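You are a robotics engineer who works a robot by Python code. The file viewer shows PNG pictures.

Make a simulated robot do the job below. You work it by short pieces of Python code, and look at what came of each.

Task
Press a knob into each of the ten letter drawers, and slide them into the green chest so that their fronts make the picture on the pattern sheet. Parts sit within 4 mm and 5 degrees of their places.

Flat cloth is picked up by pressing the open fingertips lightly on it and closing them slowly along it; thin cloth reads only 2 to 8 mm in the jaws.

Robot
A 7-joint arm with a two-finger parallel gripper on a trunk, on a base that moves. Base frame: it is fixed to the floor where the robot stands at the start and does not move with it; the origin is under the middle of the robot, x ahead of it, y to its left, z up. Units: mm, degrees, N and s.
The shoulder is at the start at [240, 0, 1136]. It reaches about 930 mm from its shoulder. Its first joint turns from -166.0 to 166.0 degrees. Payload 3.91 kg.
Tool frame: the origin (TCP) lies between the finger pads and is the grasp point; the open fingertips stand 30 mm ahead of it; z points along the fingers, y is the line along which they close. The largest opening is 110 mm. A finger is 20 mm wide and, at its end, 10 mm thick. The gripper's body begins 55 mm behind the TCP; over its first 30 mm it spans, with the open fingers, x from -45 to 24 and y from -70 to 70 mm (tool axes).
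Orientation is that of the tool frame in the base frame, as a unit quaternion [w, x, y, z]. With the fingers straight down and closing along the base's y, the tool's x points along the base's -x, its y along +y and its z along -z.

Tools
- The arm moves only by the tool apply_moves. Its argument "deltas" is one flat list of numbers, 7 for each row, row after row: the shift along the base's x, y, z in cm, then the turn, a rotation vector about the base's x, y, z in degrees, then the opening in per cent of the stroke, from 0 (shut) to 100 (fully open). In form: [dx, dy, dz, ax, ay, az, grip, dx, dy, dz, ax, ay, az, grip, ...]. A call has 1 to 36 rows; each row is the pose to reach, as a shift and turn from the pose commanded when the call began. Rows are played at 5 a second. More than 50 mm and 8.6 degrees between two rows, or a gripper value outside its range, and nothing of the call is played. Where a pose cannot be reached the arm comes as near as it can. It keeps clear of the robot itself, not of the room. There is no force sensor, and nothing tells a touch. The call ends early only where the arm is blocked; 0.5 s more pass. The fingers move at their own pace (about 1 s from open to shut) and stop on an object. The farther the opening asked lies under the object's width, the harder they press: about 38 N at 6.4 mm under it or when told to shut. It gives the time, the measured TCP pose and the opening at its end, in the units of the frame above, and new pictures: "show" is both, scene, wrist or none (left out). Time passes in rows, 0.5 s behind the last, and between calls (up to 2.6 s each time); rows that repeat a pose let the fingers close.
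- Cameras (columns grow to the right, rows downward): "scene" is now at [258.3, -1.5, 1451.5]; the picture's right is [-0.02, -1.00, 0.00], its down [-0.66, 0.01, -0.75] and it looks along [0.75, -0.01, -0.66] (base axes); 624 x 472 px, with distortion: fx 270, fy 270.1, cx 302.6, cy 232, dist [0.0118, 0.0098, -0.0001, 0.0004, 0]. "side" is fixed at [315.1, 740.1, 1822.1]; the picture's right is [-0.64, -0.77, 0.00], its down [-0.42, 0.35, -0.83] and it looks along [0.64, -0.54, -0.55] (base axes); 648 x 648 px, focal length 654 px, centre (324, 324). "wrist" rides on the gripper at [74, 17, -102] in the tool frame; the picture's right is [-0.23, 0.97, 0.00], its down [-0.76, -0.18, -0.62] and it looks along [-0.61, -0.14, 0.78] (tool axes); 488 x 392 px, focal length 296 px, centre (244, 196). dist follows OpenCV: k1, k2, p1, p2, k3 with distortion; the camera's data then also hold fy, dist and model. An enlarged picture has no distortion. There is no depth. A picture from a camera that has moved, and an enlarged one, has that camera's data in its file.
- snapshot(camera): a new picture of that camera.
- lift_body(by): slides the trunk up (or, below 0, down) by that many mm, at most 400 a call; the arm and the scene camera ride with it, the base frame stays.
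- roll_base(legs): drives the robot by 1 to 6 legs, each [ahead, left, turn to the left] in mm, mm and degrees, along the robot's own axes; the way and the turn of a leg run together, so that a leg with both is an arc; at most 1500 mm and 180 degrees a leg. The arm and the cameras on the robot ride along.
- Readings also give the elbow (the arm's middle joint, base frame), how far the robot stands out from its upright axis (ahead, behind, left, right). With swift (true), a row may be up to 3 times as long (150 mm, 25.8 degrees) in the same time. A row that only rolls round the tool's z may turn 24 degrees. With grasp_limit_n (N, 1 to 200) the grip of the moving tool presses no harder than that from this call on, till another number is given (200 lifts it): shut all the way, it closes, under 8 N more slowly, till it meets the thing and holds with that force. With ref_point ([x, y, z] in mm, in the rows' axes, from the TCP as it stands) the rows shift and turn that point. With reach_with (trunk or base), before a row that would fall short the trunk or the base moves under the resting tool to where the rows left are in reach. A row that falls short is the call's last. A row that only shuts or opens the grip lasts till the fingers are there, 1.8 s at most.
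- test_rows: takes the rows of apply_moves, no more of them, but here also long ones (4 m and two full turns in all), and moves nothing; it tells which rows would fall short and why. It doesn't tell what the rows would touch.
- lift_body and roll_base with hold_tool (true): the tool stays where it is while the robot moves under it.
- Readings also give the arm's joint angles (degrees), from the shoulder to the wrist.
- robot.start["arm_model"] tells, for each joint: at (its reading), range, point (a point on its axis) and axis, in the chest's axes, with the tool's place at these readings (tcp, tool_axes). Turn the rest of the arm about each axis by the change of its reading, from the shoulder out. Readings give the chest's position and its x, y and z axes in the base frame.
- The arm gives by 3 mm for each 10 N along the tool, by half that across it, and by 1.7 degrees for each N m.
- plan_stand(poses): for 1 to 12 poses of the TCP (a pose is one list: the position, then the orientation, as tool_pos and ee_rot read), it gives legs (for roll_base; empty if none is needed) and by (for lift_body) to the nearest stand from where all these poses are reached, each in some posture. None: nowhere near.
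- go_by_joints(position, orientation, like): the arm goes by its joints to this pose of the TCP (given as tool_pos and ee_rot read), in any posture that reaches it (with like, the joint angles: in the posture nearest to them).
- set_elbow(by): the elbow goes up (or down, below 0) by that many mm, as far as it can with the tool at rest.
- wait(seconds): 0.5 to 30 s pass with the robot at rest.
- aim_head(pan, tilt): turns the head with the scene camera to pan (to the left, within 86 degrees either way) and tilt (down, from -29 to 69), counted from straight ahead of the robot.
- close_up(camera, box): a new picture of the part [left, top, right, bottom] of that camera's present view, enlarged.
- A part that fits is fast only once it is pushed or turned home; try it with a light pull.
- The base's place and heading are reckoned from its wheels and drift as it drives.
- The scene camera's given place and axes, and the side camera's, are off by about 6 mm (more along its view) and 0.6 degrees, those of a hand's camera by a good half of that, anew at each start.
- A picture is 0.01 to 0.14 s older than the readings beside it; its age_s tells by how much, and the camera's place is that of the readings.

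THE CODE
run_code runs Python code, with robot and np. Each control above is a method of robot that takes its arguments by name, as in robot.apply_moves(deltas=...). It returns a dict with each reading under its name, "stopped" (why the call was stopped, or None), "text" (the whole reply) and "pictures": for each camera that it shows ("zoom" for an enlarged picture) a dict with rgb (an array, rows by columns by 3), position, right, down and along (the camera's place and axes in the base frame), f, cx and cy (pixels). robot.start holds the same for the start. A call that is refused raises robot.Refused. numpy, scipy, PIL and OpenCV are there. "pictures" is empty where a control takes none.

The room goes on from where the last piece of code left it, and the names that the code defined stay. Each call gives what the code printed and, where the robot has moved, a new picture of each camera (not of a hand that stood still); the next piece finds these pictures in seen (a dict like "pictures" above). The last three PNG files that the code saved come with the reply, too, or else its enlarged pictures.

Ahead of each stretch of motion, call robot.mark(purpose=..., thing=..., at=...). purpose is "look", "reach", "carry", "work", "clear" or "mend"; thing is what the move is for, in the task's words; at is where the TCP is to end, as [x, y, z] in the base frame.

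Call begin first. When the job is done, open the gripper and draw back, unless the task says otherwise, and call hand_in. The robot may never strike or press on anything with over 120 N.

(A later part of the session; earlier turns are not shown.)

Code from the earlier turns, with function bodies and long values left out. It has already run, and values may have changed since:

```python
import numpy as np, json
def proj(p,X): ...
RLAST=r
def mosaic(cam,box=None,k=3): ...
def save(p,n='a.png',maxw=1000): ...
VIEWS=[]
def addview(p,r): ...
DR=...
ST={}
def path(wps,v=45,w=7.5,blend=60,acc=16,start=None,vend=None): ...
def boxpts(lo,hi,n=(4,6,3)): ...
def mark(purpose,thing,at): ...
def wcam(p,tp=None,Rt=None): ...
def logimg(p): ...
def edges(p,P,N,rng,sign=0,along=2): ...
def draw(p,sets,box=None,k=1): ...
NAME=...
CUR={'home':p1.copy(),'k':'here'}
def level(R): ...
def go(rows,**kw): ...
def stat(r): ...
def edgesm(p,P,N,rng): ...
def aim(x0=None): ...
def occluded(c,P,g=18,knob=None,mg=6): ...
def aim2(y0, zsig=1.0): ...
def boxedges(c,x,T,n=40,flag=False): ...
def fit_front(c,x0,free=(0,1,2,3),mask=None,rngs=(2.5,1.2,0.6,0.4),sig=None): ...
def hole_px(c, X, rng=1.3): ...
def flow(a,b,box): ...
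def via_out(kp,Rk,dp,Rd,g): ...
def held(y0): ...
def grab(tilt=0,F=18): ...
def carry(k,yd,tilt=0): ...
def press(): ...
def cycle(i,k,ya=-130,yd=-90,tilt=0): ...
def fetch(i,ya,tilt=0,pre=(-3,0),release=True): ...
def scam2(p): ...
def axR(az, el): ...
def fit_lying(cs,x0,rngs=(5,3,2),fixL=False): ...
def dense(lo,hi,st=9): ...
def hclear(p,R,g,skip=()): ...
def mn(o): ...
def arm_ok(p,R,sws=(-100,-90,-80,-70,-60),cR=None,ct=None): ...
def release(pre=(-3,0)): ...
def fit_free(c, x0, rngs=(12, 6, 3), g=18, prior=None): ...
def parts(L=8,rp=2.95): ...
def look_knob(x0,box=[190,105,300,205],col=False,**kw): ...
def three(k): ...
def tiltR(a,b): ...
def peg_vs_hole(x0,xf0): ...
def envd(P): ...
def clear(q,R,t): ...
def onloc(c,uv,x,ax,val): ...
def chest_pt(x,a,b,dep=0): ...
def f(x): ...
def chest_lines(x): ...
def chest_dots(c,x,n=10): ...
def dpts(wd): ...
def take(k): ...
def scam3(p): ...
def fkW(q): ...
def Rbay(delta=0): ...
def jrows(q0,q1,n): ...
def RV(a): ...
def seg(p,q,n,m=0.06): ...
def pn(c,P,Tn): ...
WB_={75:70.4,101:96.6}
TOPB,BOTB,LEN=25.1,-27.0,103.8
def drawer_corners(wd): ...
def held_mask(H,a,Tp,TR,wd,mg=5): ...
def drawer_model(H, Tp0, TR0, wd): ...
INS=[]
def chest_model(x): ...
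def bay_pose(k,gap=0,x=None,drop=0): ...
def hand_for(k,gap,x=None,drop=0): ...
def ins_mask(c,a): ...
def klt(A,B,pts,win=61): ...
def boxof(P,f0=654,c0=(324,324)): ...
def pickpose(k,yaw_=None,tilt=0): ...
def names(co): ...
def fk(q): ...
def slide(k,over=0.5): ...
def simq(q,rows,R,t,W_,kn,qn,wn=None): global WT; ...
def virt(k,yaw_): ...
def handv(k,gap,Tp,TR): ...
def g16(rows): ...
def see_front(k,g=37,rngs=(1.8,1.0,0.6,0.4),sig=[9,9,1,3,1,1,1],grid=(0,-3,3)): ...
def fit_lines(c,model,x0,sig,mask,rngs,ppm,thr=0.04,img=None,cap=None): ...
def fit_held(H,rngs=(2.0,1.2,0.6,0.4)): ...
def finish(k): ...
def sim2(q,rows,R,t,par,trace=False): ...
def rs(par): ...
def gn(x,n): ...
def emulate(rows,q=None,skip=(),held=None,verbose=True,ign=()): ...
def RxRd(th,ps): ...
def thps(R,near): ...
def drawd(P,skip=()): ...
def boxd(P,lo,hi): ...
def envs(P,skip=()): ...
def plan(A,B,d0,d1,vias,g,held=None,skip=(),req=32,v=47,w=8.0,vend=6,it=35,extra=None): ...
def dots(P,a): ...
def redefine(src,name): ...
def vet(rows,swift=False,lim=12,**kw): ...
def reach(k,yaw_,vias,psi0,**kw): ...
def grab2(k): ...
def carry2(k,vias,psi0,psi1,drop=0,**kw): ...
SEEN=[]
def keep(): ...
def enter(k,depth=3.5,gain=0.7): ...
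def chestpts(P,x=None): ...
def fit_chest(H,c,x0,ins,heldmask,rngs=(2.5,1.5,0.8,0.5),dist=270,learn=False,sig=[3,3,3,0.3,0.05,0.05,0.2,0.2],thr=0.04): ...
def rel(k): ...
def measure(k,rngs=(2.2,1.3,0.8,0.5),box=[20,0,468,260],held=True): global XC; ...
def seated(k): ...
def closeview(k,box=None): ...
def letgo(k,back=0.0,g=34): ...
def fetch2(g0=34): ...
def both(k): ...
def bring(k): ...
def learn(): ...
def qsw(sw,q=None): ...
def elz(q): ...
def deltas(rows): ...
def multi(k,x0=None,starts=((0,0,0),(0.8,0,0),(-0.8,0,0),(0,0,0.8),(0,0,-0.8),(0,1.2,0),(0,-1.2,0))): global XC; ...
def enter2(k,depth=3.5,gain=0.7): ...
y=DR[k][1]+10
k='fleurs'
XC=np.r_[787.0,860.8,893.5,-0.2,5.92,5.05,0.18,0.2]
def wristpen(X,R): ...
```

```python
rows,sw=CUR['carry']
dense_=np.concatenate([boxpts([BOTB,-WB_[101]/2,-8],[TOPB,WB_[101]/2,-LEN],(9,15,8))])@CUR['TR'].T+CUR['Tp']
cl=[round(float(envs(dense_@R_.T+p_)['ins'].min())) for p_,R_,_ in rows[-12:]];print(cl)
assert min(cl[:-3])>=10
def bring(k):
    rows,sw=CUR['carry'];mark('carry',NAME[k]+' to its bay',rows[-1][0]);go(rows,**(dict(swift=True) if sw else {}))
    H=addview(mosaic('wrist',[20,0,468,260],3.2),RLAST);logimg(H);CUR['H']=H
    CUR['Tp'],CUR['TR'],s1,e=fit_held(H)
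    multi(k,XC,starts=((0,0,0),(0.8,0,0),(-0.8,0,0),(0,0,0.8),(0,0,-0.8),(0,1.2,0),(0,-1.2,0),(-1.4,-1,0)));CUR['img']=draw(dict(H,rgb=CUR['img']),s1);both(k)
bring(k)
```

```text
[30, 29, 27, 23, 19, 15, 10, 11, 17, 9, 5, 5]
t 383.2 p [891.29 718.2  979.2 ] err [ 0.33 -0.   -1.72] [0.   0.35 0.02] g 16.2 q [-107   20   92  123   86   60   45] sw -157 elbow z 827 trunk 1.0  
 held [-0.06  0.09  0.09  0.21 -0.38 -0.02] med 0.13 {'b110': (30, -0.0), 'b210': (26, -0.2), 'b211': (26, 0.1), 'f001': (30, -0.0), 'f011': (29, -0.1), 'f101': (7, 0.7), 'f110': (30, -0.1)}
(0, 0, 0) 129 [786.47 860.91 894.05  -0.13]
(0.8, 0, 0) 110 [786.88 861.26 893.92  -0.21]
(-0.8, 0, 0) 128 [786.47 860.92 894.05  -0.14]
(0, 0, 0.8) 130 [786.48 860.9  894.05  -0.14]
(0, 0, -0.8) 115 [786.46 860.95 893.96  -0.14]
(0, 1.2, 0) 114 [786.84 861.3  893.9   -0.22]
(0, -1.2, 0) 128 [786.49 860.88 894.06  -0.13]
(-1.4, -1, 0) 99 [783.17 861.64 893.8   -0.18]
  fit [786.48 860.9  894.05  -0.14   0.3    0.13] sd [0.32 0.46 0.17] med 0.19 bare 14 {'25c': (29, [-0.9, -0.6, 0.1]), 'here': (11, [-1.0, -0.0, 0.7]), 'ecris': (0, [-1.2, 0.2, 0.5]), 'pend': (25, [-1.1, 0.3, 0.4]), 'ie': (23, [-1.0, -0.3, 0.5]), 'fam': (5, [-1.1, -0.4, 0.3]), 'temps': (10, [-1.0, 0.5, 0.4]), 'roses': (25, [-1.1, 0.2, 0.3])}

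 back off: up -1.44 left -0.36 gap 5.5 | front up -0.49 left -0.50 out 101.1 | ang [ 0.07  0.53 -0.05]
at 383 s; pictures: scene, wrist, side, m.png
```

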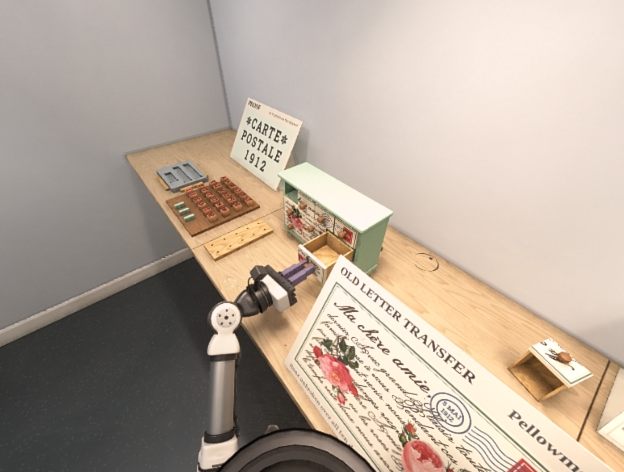

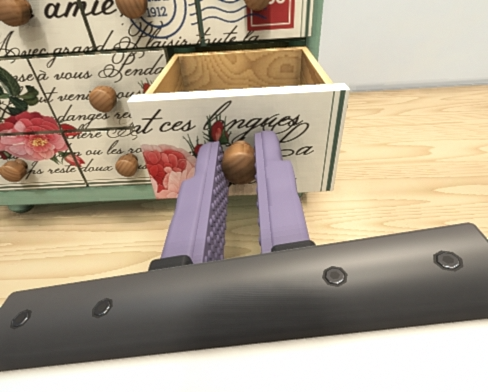

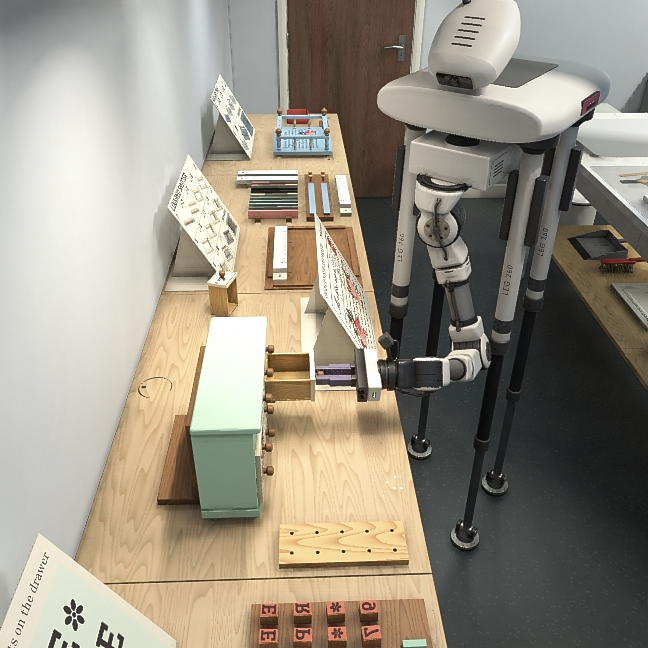

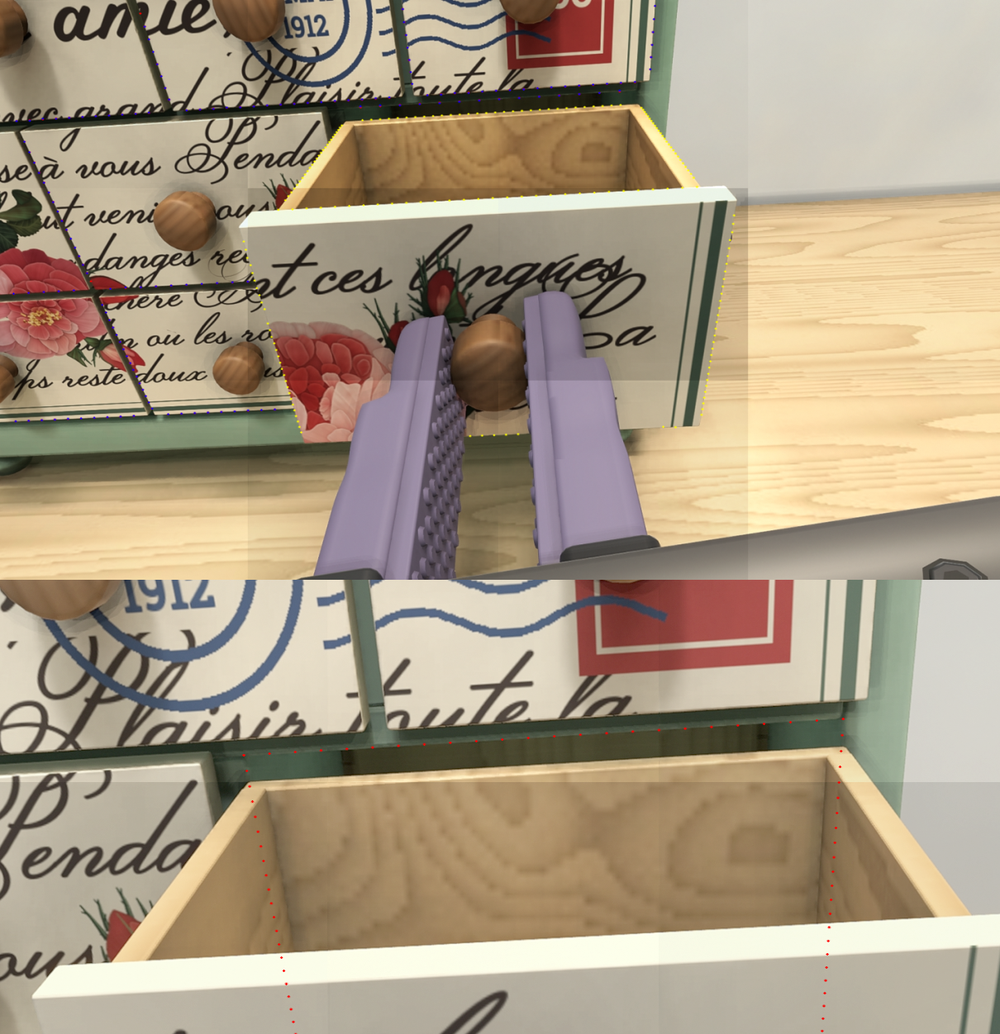

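```python
_=emulate(g16(path([(hand_for(k,0)[0],ST['cRot'],0)],v=22,acc=7,vend=3)))
XC[0]=786.65
enter2(k,depth=4.0,gain=0.95)
```

```text
10 rows, err 0.3 end q [-78  22  79 117  95  47  40] sw -157 -156 min [-105   20   79  117   87   47   40] max [-78  22  92 123  95  59  45] 
 near: {'arm-sheet': (42, 9), 'arm-table': (35, 9), 'hand-sheet': (29, 1), 'fing-chest': (7, 9), 'fing-ins': (18, 9), 'arm-self': (23, 0)}
t 384.3 p [890.23 726.77 980.9 ] err [-0.41 -0.96 -0.25] [-0.17 -0.05  0.05] g 16.2 q [-104   20   91  122   87   58   45] sw -157 elbow z 830 trunk 1.0  
(0, 0, 0) 94 [786.77 860.69 894.05  -0.33]
(0.8, 0, 0) 82 [787.46 861.22 893.83  -0.42]
(-0.8, 0, 0) 115 [786.29 860.31 894.18  -0.25]
(0, 0, 0.8) 95 [786.8  860.7  894.04  -0.34]
(0, 0, -0.8) 96 [786.73 860.56 894.05  -0.28]
(0, 1.5, 0) 85 [787.29 861.11 893.88  -0.43]
(0, -1.2, 0) 113 [786.32 860.26 894.2   -0.25]
(0, 3, 0) 88 [787.45 861.27 893.82  -0.45]
  fit [786.29 860.31 894.18  -0.25   0.35   0.32] sd [0.32 0.45 0.18] med 0.16 bare 0 {'25c': (28, [-1.0, -0.8, 0.3]), 'here': (10, [-1.0, -0.0, 0.8]), 'ecris': (0, [-1.2, 0.2, 0.5]), 'pend': (24, [-1.0, 0.4, 0.4]), 'ie': (24, [-1.1, -0.3, 0.5]), 'fam': (4, [-1.1, -0.4, 0.3]), 'temps': (9, [-1.0, 0.5, 0.3]), 'roses': (26, [-1.0, 0.3, 0.3])}

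 back off: up 0.14 left -0.37 gap -4.8 | front up 0.28 left -0.59 out 90.8 | ang [0.12 0.08 0.19]
at 384 s; pictures: scene, wrist, side, m.png
```

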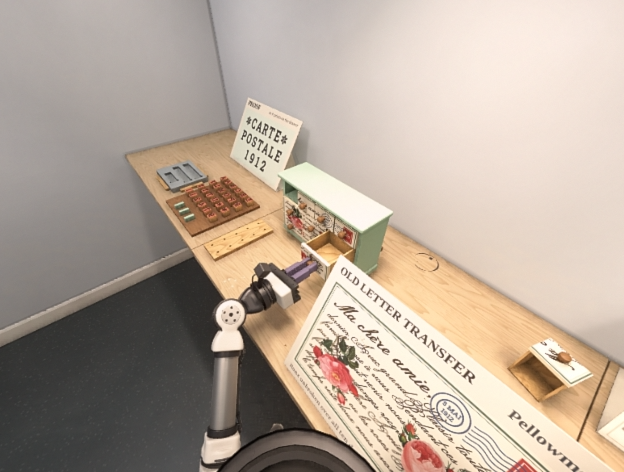

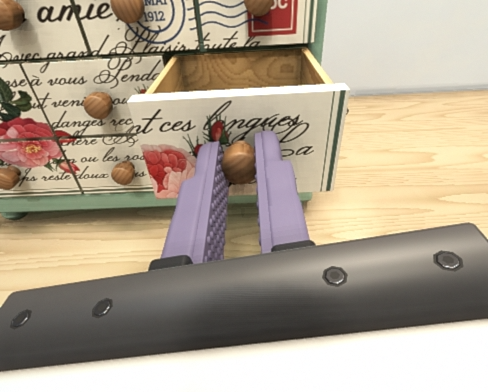

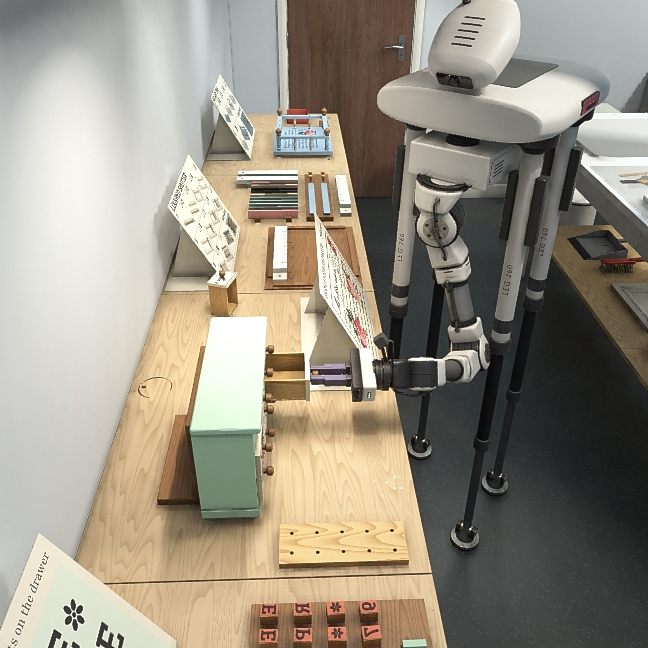

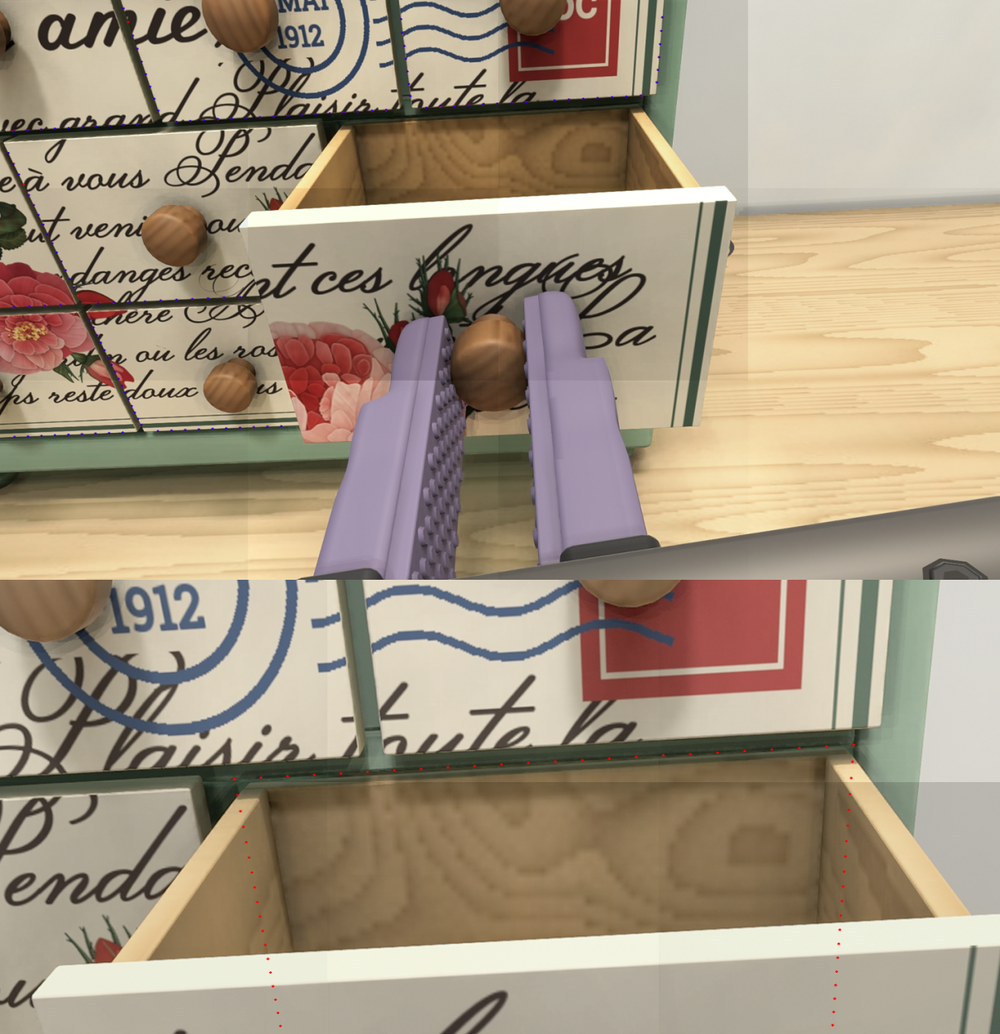

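```python
XC[0]=786.6;XC[1]=861.0;XC[2]=893.8
slide(k,over=0.9);seated(k);save(CUR['img'],'m.png')
```

```text
stroke {('hand', 'sheet'): 29, ('fing', 'chest'): 6, ('fing', 'ins'): 19, ('arm', 'self'): 28}
t 386.4 p [892.04 819.69 977.8 ] err [ 1.34 -0.43 -2.  ] [ 0.11 -0.06  0.17] g 16.2 q [-79  23  81 116  92  46  41] sw -154 elbow z 837 trunk 1.0  
  fit [787.02 862.62 893.73  -0.11   0.33   0.41] sd [0.22 0.54 0.41] med 0.11 bare 0 {'25c': (17, [-0.9, -0.6, 0.2]), 'here': (0, [-1.0, -0.0, 0.6]), 'ecris': (8, [-1.2, 0.3, 0.5]), 'pend': (12, [-1.1, 0.1, 0.3]), 'ie': (12, [-0.9, -0.4, 0.4]), 'fam': (0, [-1.1, -0.4, 0.4]), 'temps': (0, [-1.1, 0.5, 0.5]), 'roses': (0, [-1.1, 0.4, 0.5])}
 seated: up -0.98 left 0.43 out 0.99
at 386 s; pictures: scene, wrist, side, m.png
```

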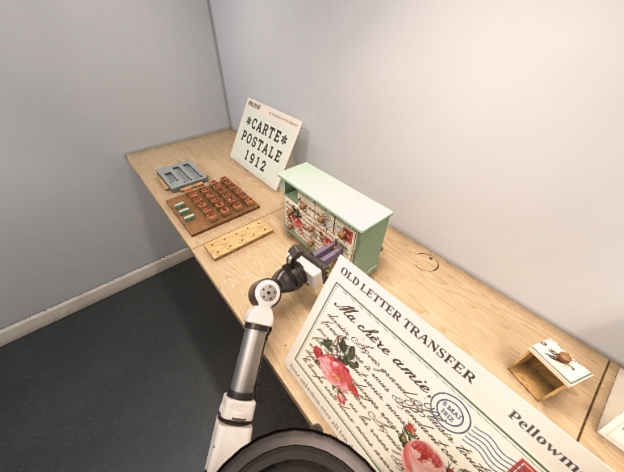

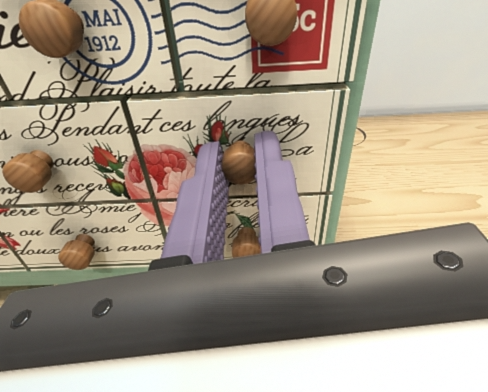

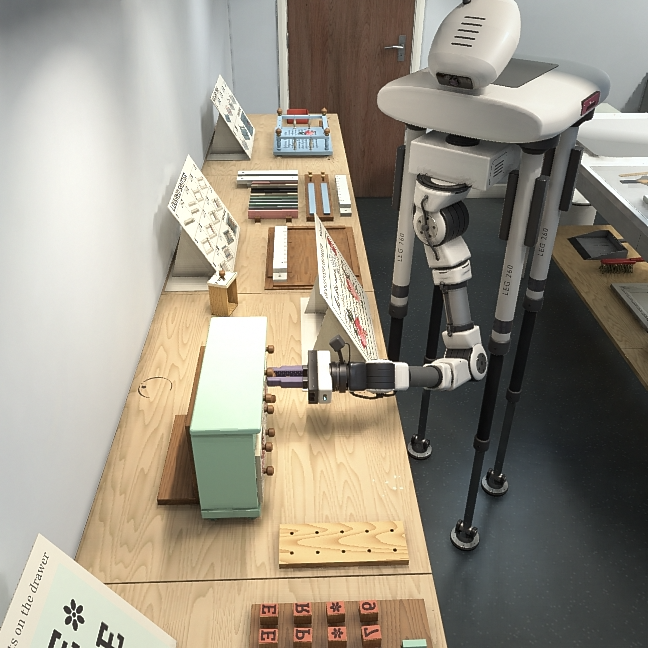

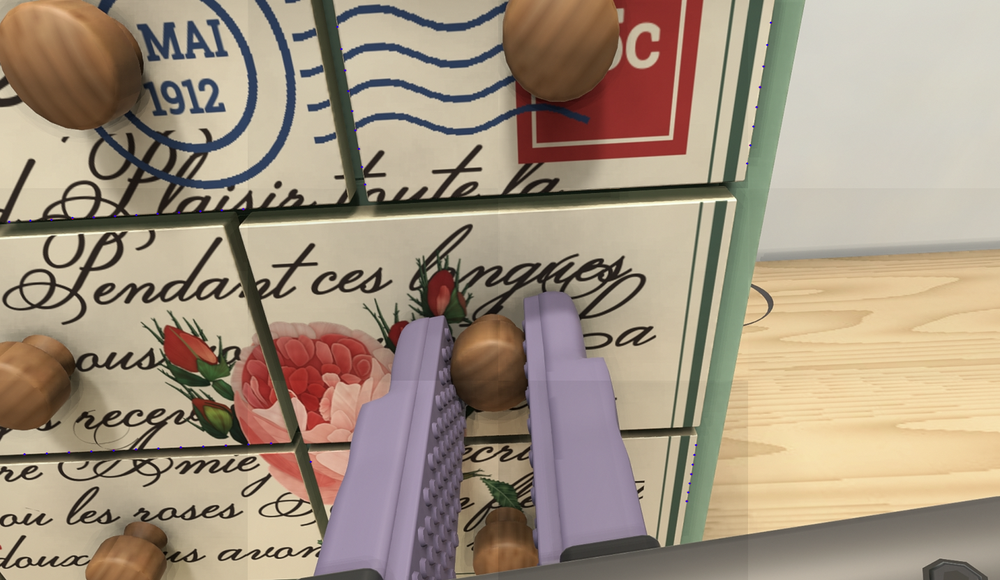

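```python
k='Ma';y=DR[k][1]+12;pg,Rg=pickpose(k,y)
INS.append(('fleurs',101))
rowsM,sw=plan((ST['cp'],ST['cRot'],100),(pg,Rg,y),[0,-45,0],[0,0,60],[[890,750,1090,62,55],[950,800,1170,46,20],[1100,870,1150,25,-25],[1260,940,1100,12,-70]],34,skip=(k,))
for s_ in(-154,-140,-132,-125):
    q=qsw(s_);print(s_,round(elz(q)-elz(ST['q'])));qa,_=emulate(rowsM,q=q,skip=(k,))
INS.pop()
print(np.round([r[0] for r in rowsM]).astype(int).tolist())
save(CUR['img'],'m.png')
```

```text
cost 36.4 rows 34 speed x 1 vias [[882, 750, 1089, 65, 50], [971, 794, 1176, 48, 20], [1122, 856, 1130, 30, -24], [1253, 928, 1082, 14, -61]]
-154 1
34 rows, err 0.2 end q [ 20  92  89  89  88  91 130] sw -154 -89 min [-86  23  61  89  85  46  41] max [ 20  98  89 132 100  94 130] 
 near: {'arm-sheet': (20, 33), 'arm-table': (37, 0), 'elbow-sheet': (9, 33), 'hand-sheet': (31, 7), 'hand-louvre': (27, 31), 'fing-sheet': (31, 11), 'fing-chest': (15, 0), 'fing-ins': (7, 0)}
-140 35
34 rows, err 0.3 end q [ 20  96  92  89  84  88 130] sw -140 -84 min [-87  36  66  89  82  34  41] max [ 20 105  92 132  95  90 130] 
 near: {'arm-sheet': (36, 33), 'elbow-sheet': (27, 33), 'hand-sheet': (31, 7), 'hand-louvre': (27, 31), 'fing-sheet': (31, 11), 'fing-chest': (15, 0), 'fing-ins': (7, 0)}
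-132 60
34 rows, err 0.3 end q [ 20  97  93  89  83  87 130] sw -132 -83 min [-86  42  69  89  78  27  41] max [ 20 109  96 132  92  89 130] 
 near: {'arm-sheet': (41, 33), 'elbow-sheet': (34, 33), 'hand-sheet': (31, 7), 'hand-louvre': (27, 31), 'fing-sheet': (31, 11), 'fing-chest': (15, 0), 'fing-ins': (7, 0)}
-125 85
34 rows, err 0.3 end q [ 20  98  94  89  82  86 130] sw -125 -81 min [-85  48  72  89  71  22  41] max [ 20 113  99 132  88  88 130] 
 near: {'elbow-sheet': (39, 33), 'hand-sheet': (31, 7), 'hand-louvre': (27, 31), 'fing-sheet': (31, 11), 'fing-chest': (15, 0), 'fing-ins': (7, 0)}
[[891, 811, 980], [890, 790, 986], [889, 778, 999], [888, 771, 1014], [888, 766, 1030], [889, 763, 1045], [891, 761, 1061], [895, 761, 1078], [903, 763, 1095], [914, 767, 1112], [929, 773, 1128], [947, 781, 1142], [968, 791, 1151], [991, 801, 1155], [1015, 811, 1155], [1039, 822, 1152], [1063, 832, 1146], [1088, 844, 1139], [1113, 855, 1131], [1138, 867, 1123], [1163, 880, 1114], [1188, 893, 1105], [1213, 906, 1097], [1237, 919, 1088], [1261, 931, 1080], [1284, 943, 1072], [1306, 954, 1064], [1325, 963, 1056], [1341, 971, 1046], [1353, 977, 1034], [1361, 981, 1015], [1363, 981, 1000], [1363, 982, 991], [1363, 982, 987]]
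at 386 s; pictures: m.png
```

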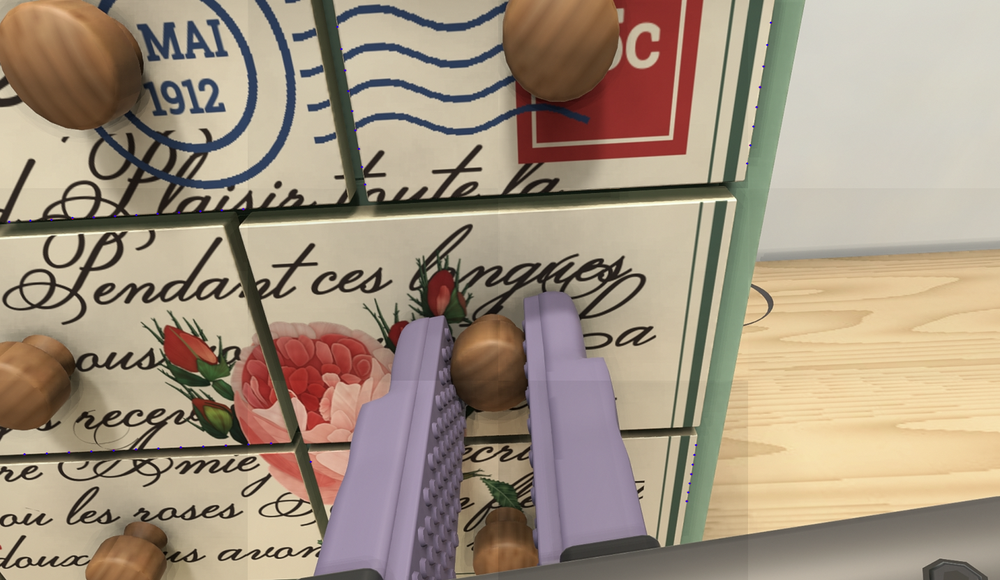

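```python
letgo('fleurs',-0.5)
mark('reach',NAME[k]+' by its knob, elbow up to clear the pattern sheet',pg)
stat(robot.set_elbow(by=55))
qs=vet(rowsM,skip=(k,))
go(rowsM)
see_front(k);save(CUR['img'],'m.png')
```

```text
t 387.2 p [891.74 820.46 979.2 ] err [ 1.04 -0.16 -0.6 ] [ 0.17 -0.17 -0.08] g 37.2 q [-79  23  81 116  93  46  41] sw -154 elbow z 840 trunk 1.0  
t 388.3 p [891.74 820.46 979.1 ] err [ 1.04 -0.16 -0.7 ] [ 0.18 -0.11  0.21] g 37.2 q [-81  40  93 116  80  28  43] sw -134 elbow z 890 trunk 1.0  
34 rows, err 0.2 end q [ 20  97  93  89  83  87 130] sw -134 -83 min [-87  41  68  89  80  29  41] max [ 20 108  95 132  93  89 130] 
 near: {'arm-sheet': (40, 33), 'elbow-sheet': (32, 33), 'hand-sheet': (31, 7), 'hand-louvre': (27, 31), 'fing-sheet': (31, 11), 'fing-chest': (15, 0), 'fing-ins': (7, 0)}
t 395.4 p [1364.58  981.3   986.1 ] err [ 1.49 -0.22 -1.  ] [ 0.06  0.1  -0.06] g 37.2 q [ 20  99  96  89  80  84 130] sw -79 elbow z 1224 trunk 1.0  
 front [1362.32  982.07  952.66 -108.9 ] res 0.017 [40 14 24 15] in tool [-0.46  0.83 34.44] agree 3
at 395 s; pictures: scene, wrist, side, m.png
```

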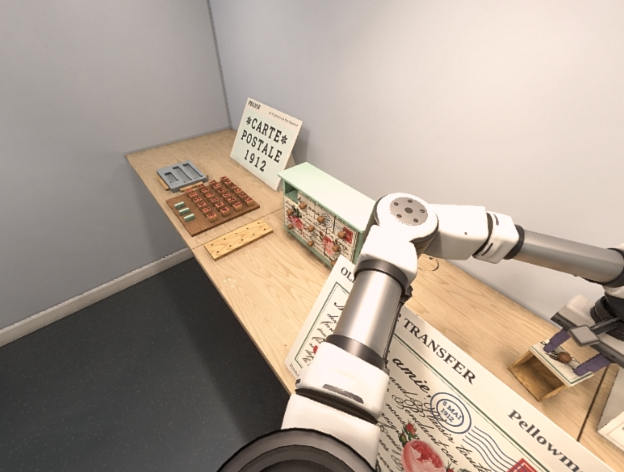

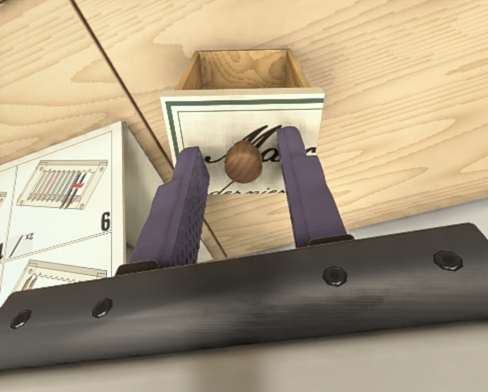

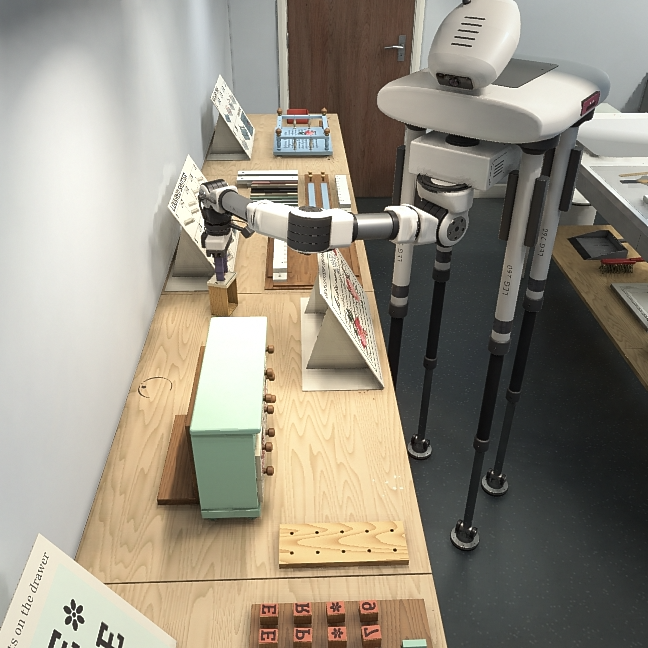

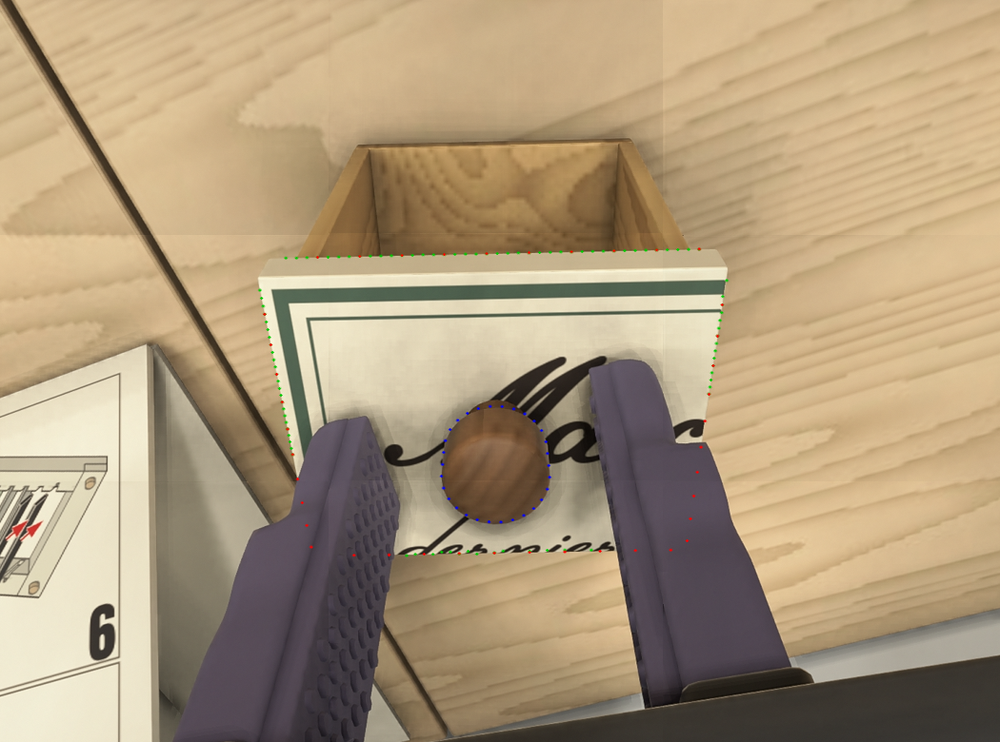

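```python
k='Ma';grab2(k)
XC=np.r_[787.3,861.2,893.5,-0.15,5.92,5.05,0.2,0.15]
carry2(k,[[1230,930,1130,22,-55],[1020,790,1240,48,5],[850,700,1200,66,50],[710,660,1090,83,88]],y,102,drop=0.2)
```

```text
t 396.3 p [1362.78  982.11  986.2 ] err [ 0.82 -0.31  0.14] [ 0.06  0.1  -0.06] g 16.4 q [ 20  99  96  89  81  84 131] sw -79 elbow z 1221 trunk 1.0  
t 397.3 p [1363.    981.28  997.3 ] err [ 1.04 -1.14 -0.76] [-0.04  0.16 -0.06] g 16.4 q [ 20 100  95  89  80  85 131] sw -79 elbow z 1229 trunk 1.0  
 front [1362.35  981.63  965.64 -108.92] res 0.024 [40  4 32 24] in tool [ 0.74 -0.48 32.42] agree 1
 cost 38.1 rows 34 speed x 1 vias [[1178, 844, 1122, 29, -40], [1004, 725, 1240, 59, 7], [899, 702, 1177, 69, 37], [708, 648, 1068, 85, 87]]
34 rows, err 0.3 end q [-65  51  60  81  57  56  57] sw -79 -136 min [-83  51  54  81  57  56  57] max [ 20 107  95 142  91  86 131] 
 near: {'hand-sheet': (34, 9), 'hand-louvre': (29, 0), 'held-sheet': (35, 14), 'held-chest': (0, 33), 'held-table': (21, 0), 'held-ins': (5, 33)}
[[1362, 982, 1007], [1332, 960, 1045], [1286, 925, 1072], [1239, 890, 1096], [1192, 856, 1121], [1143, 821, 1149], [1094, 788, 1177], [1044, 757, 1201], [992, 730, 1212], [940, 711, 1199], [885, 697, 1169], [828, 682, 1137], [771, 669, 1104], [724, 665, 1076], [692, 674, 1056], [675, 696, 1044], [671, 716, 1041]]
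10 rows, err 0.3 end q [-52  54  58  75  59  48  57] sw -136 -136 min [-64  51  58  75  57  48  57] max [-52  54  60  81  59  55  57] 
 near: {'fing-chest': (6, 9), 'fing-ins': (18, 9)}
at 397 s; pictures: scene, wrist, side, m.png
```

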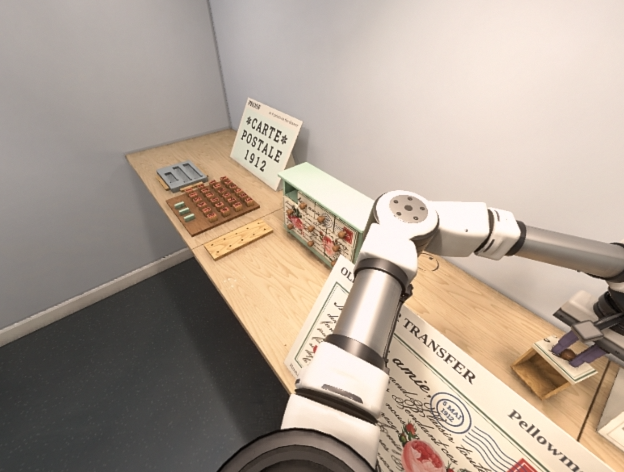

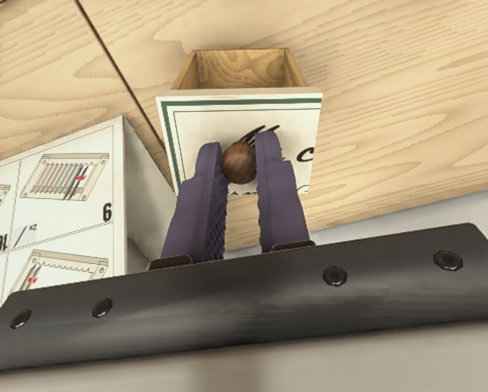

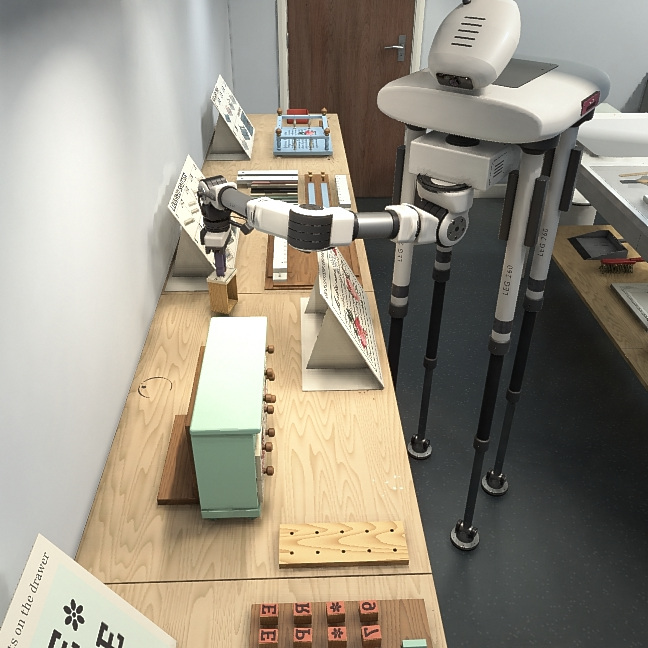

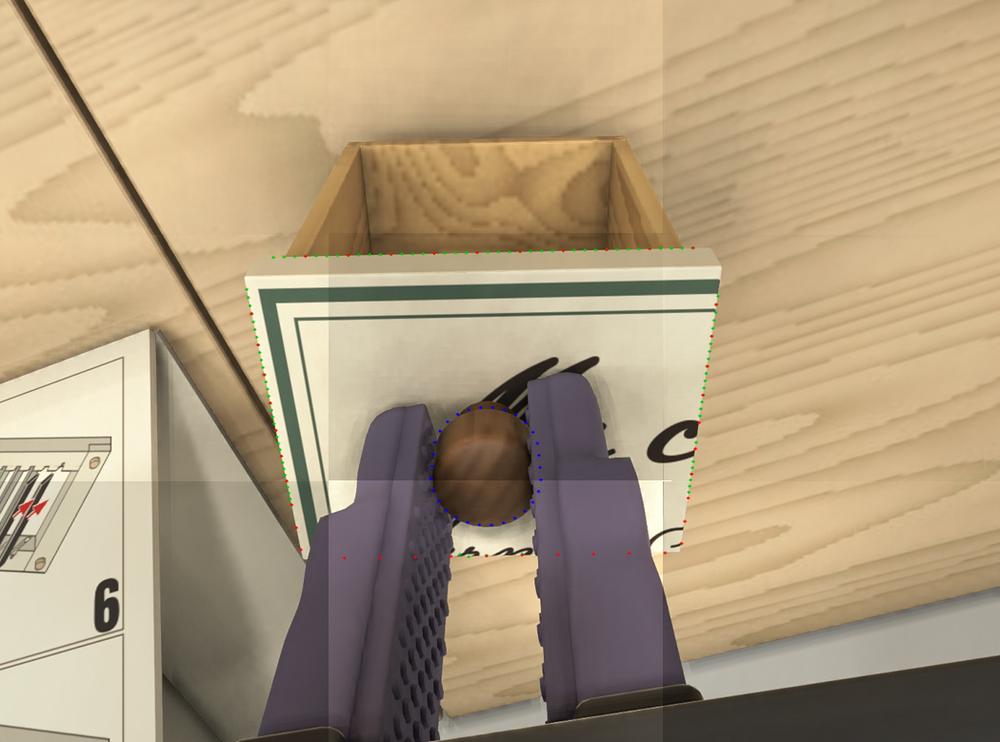

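```python
rows,sw=CUR['carry']
dense_=boxpts([BOTB,-WB_[75]/2,-8],[TOPB,WB_[75]/2,-LEN],(9,15,8))@CUR['TR'].T+CUR['Tp']
for nm in('ins','chest'): print([round(float(envs(dense_@R_.T+p_)[nm].min())) for p_,R_,_ in rows[-12:]])
bring(k)
```

```text
[32, 33, 34, 35, 34, 30, 26, 25, 20, 9, 5, 5]
[36, 39, 42, 44, 44, 41, 36, 27, 15, 4, 4, 0]
t 404.5 p [ 671.58  719.57 1041.5 ] err [ 0.87 -0.11  0.59] [0.08 0.19 0.24] g 16.4 q [-64  50  56  81  60  57  56] sw -139 elbow z 951 trunk 1.0  
 held [ 0.1   0.15 -0.22  0.32 -0.04  0.04] med 0.27 {'b110': (30, 0.1), 'b210': (27, -0.2), 'b211': (26, -0.1), 'f001': (24, -1.5), 'f011': (24, 0.1), 'f101': (6, -0.4), 'f110': (30, -0.1)}
(0, 0, 0) 86 [785.96 858.49 894.06  -0.23]
(0.8, 0, 0) 87 [785.97 858.51 894.09  -0.22]
(-0.8, 0, 0) 76 [785.61 858.29 894.22  -0.31]
(0, 0, 0.8) 73 [789.34 863.48 893.35  -0.36]
(0, 0, -0.8) 97 [786.56 859.37 893.4   -0.22]
(0, 1.2, 0) 73 [789.23 863.48 893.21  -0.36]
(0, -1.2, 0) 88 [785.89 858.39 894.11  -0.23]
(-1.4, -1, 0) 76 [785.56 858.24 894.26  -0.31]
  fit [786.56 859.37 893.4   -0.22   0.18   0.21] sd [0.49 0.66 0.35] med 0.2 bare 14 {'25c': (0, [-0.9, -0.0, 0.2]), 'here': (25, [-1.0, -0.5, 0.8]), 'ecris': (0, [-1.2, 0.2, 0.5]), 'pend': (31, [-1.2, 0.3, 0.3]), 'ie': (14, [-1.1, -0.4, 0.5]), 'fam': (0, [-1.1, -0.4, 0.4]), 'temps': (5, [-1.0, 0.5, 0.4]), 'roses': (15, [-1.0, 0.2, 0.5]), 'fleurs': (6, [-1.1, 0.4, 0.5])}

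 back off: up -0.29 left -0.26 gap 4.0 | front up -0.13 left -0.94 out 99.6 | ang [0.38 0.09 0.02]
at 405 s; pictures: scene, wrist, side, m.png
```

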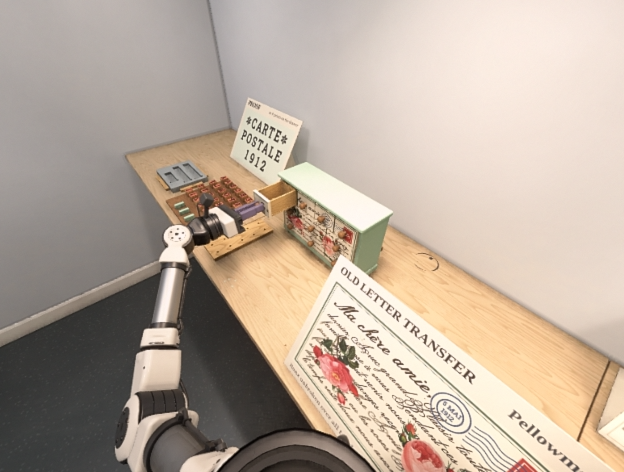

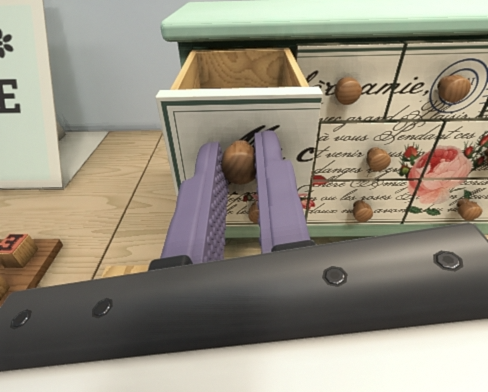

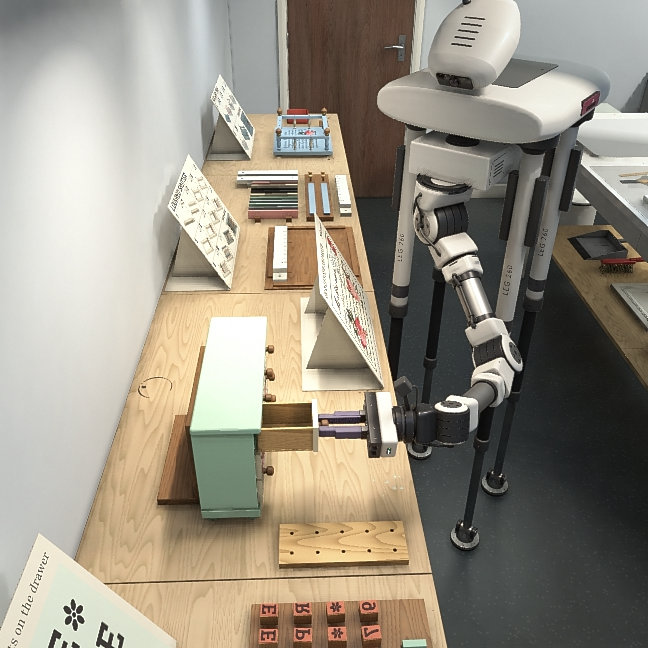

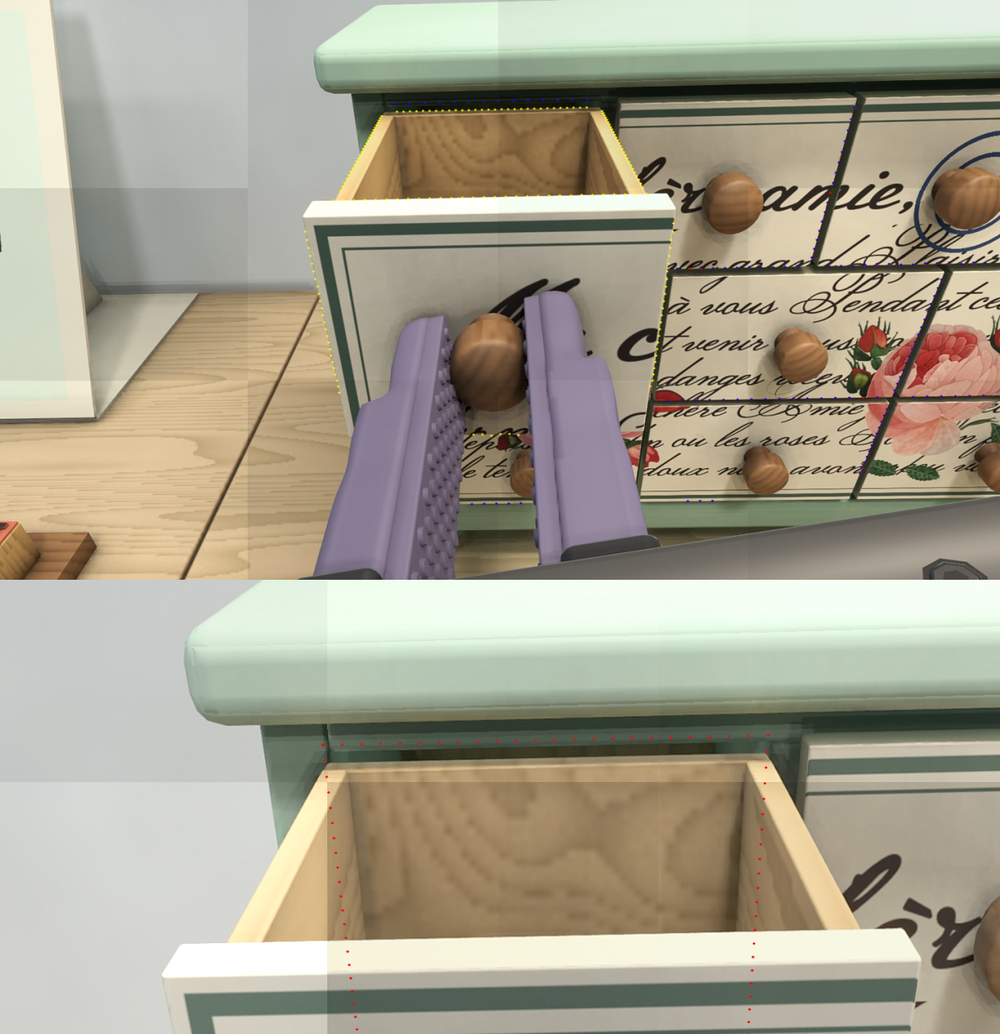

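```python
obs=[]
views=[(VIEWS[122],None,None,np.r_[787.21,861.2,891.72,-.22,5.92,5.05,.12,.18])]+[(s_[0],s_[1],s_[2],s_[3]) for s_ in SEEN]
for Hv,cp_,R_,x_ in views:
    c=wcam(Hv) if cp_ is None else wcam(Hv,cp_,R_);logimg(c)
    P=chestpts(seg([-164,0,10],[-164,0,170],40,0)[0],x_);a,n=pn(c,P,np.tile([0,0,1.],(40,1)));h,w=Hv['rgb'].shape[:2]
    ok=(a[:,0]>30)&(a[:,1]>10)&(a[:,0]<w-30)&(a[:,1]<h-10)
    if ok.sum()<5: continue
    E,g=edges(c,a[ok],n[ok],14,along=2);du=((proj(c,P[ok]+[1,0,0])-a[ok])*n[ok]).sum(1);off=((E-a[ok])*n[ok]).sum(1)/du
    print(np.round(c['position']),np.round(off,1).tolist())
save(CUR['img'],'m.png')
```

```text
[ 766.  619. 1115.] [0.4, 0.5, 0.4, 0.3, 0.4, 0.2, 0.2, 0.2, 0.2, 0.2, 0.2, 0.1, 0.2, 0.1, 0.1, 0.2, 0.1, 0.5, 0.1, 0.1, 0.1, 0.1, 0.1, 0.1, 0.2, 0.1, 0.1, 0.1, 0.1, 0.2, 0.1, 0.1, 0.1, 0.1, 0.1, 0.1, 0.1, 0.1, 0.1, 0.2]
[ 806.  619. 1055.] [0.0, 0.2, 0.0, -0.0, 0.1, -0.0, -0.0, 0.2, 0.0, -0.0, -0.0, -0.0, -0.0, -0.0, 0.0, 0.1, 0.3, -0.1, -0.0, -0.0, -0.0, -0.1, -0.0, -0.1, -0.1, -0.1, -0.1, -0.0, -0.0, -0.1]
[ 708.  619. 1053.] [-2.3, 0.5, 2.6, 2.9, 4.3, -4.0, -2.0, 1.6, 2.9, 2.8, 1.1, -2.9, 0.6, -0.6, -3.9, 0.1, 3.0, 3.8, 1.3, 0.6, 0.9, 0.3, -3.6, 2.8, 0.3, 0.2, 0.2, 0.2, 0.2, 0.2, 0.2, 0.2, 0.2, 0.2, 0.2, 0.2, 0.2, 0.1]
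[701. 618. 995.] [-3.5, -3.8, -3.5, 0.3, 3.7, 1.7, 1.5, -3.6, 1.8, 0.5, 0.5, 0.5, 0.5, 0.5, 0.4, 0.4, 0.4, 0.4, 0.4, 0.4, 0.4, 0.4]
[799. 619. 997.] [2.9, 2.8, 2.8, 2.8, 2.9, 2.9, 2.9, 2.8, 2.8, 2.8, 2.9, 0.8]
at 405 s; pictures: m.png
```

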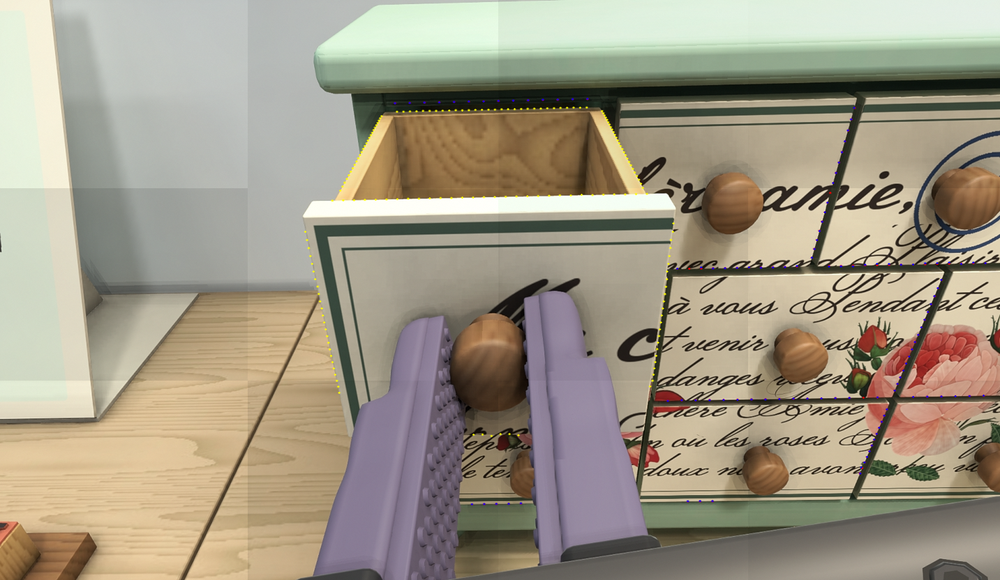

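```python
_cl0=chest_lines
def chest_lines(x):
    return _cl0(x)+[((-163.85,z0),(-163.85,z0+12),(1,0),(3,z0,'l')) for z0 in(140,152,164)]
XN2=np.r_[787.3,861.0,893.0,-0.2,5.92,5.05,0.18,0.2]
multi(k,XN2,starts=((0,0,0),(0.6,0,0),(-0.6,0,0),(0,0,0.6),(0,0,-0.6),(0,1,-0.5),(-0.5,-1,0.5),(0.6,1,-0.6)));both(k)
```

```text
(0, 0, 0) 104 [787.28 860.28 892.88  -0.17]
(0.6, 0, 0) 104 [787.28 860.28 892.88  -0.17]
(-0.6, 0, 0) 102 [787.28 860.28 892.88  -0.17]
(0, 0, 0.6) 84 [787.15 860.01 893.18  -0.16]
(0, 0, -0.6) 96 [787.46 860.7  892.47  -0.19]
(0, 1, -0.5) 104 [787.27 860.3  892.87  -0.17]
(-0.5, -1, 0.5) 84 [787.15 859.99 893.15  -0.16]
(0.6, 1, -0.6) 103 [787.28 860.3  892.88  -0.17]
  fit [787.28 860.28 892.88  -0.17   0.03   0.33] sd [0.15 0.32 0.16] med 0.24 bare 27 {'25c': (0, [-0.9, -0.0, 0.2]), 'here': (25, [-1.0, -0.2, 0.7]), 'ecris': (0, [-1.2, 0.2, 0.5]), 'pend': (31, [-1.2, 0.3, 0.3]), 'ie': (14, [-1.0, -0.4, 0.5]), 'fam': (0, [-1.1, -0.4, 0.4]), 'temps': (5, [-1.1, 0.5, 0.5]), 'roses': (15, [-1.1, 0.3, 0.5]), 'fleurs': (6, [-1.0, 0.4, 0.4])}

 back off: up -0.05 left 0.60 gap 4.9 | front up -0.15 left -0.00 out 100.5 | ang [ 0.33 -0.06  0.15]
at 405 s; pictures: m.png
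```

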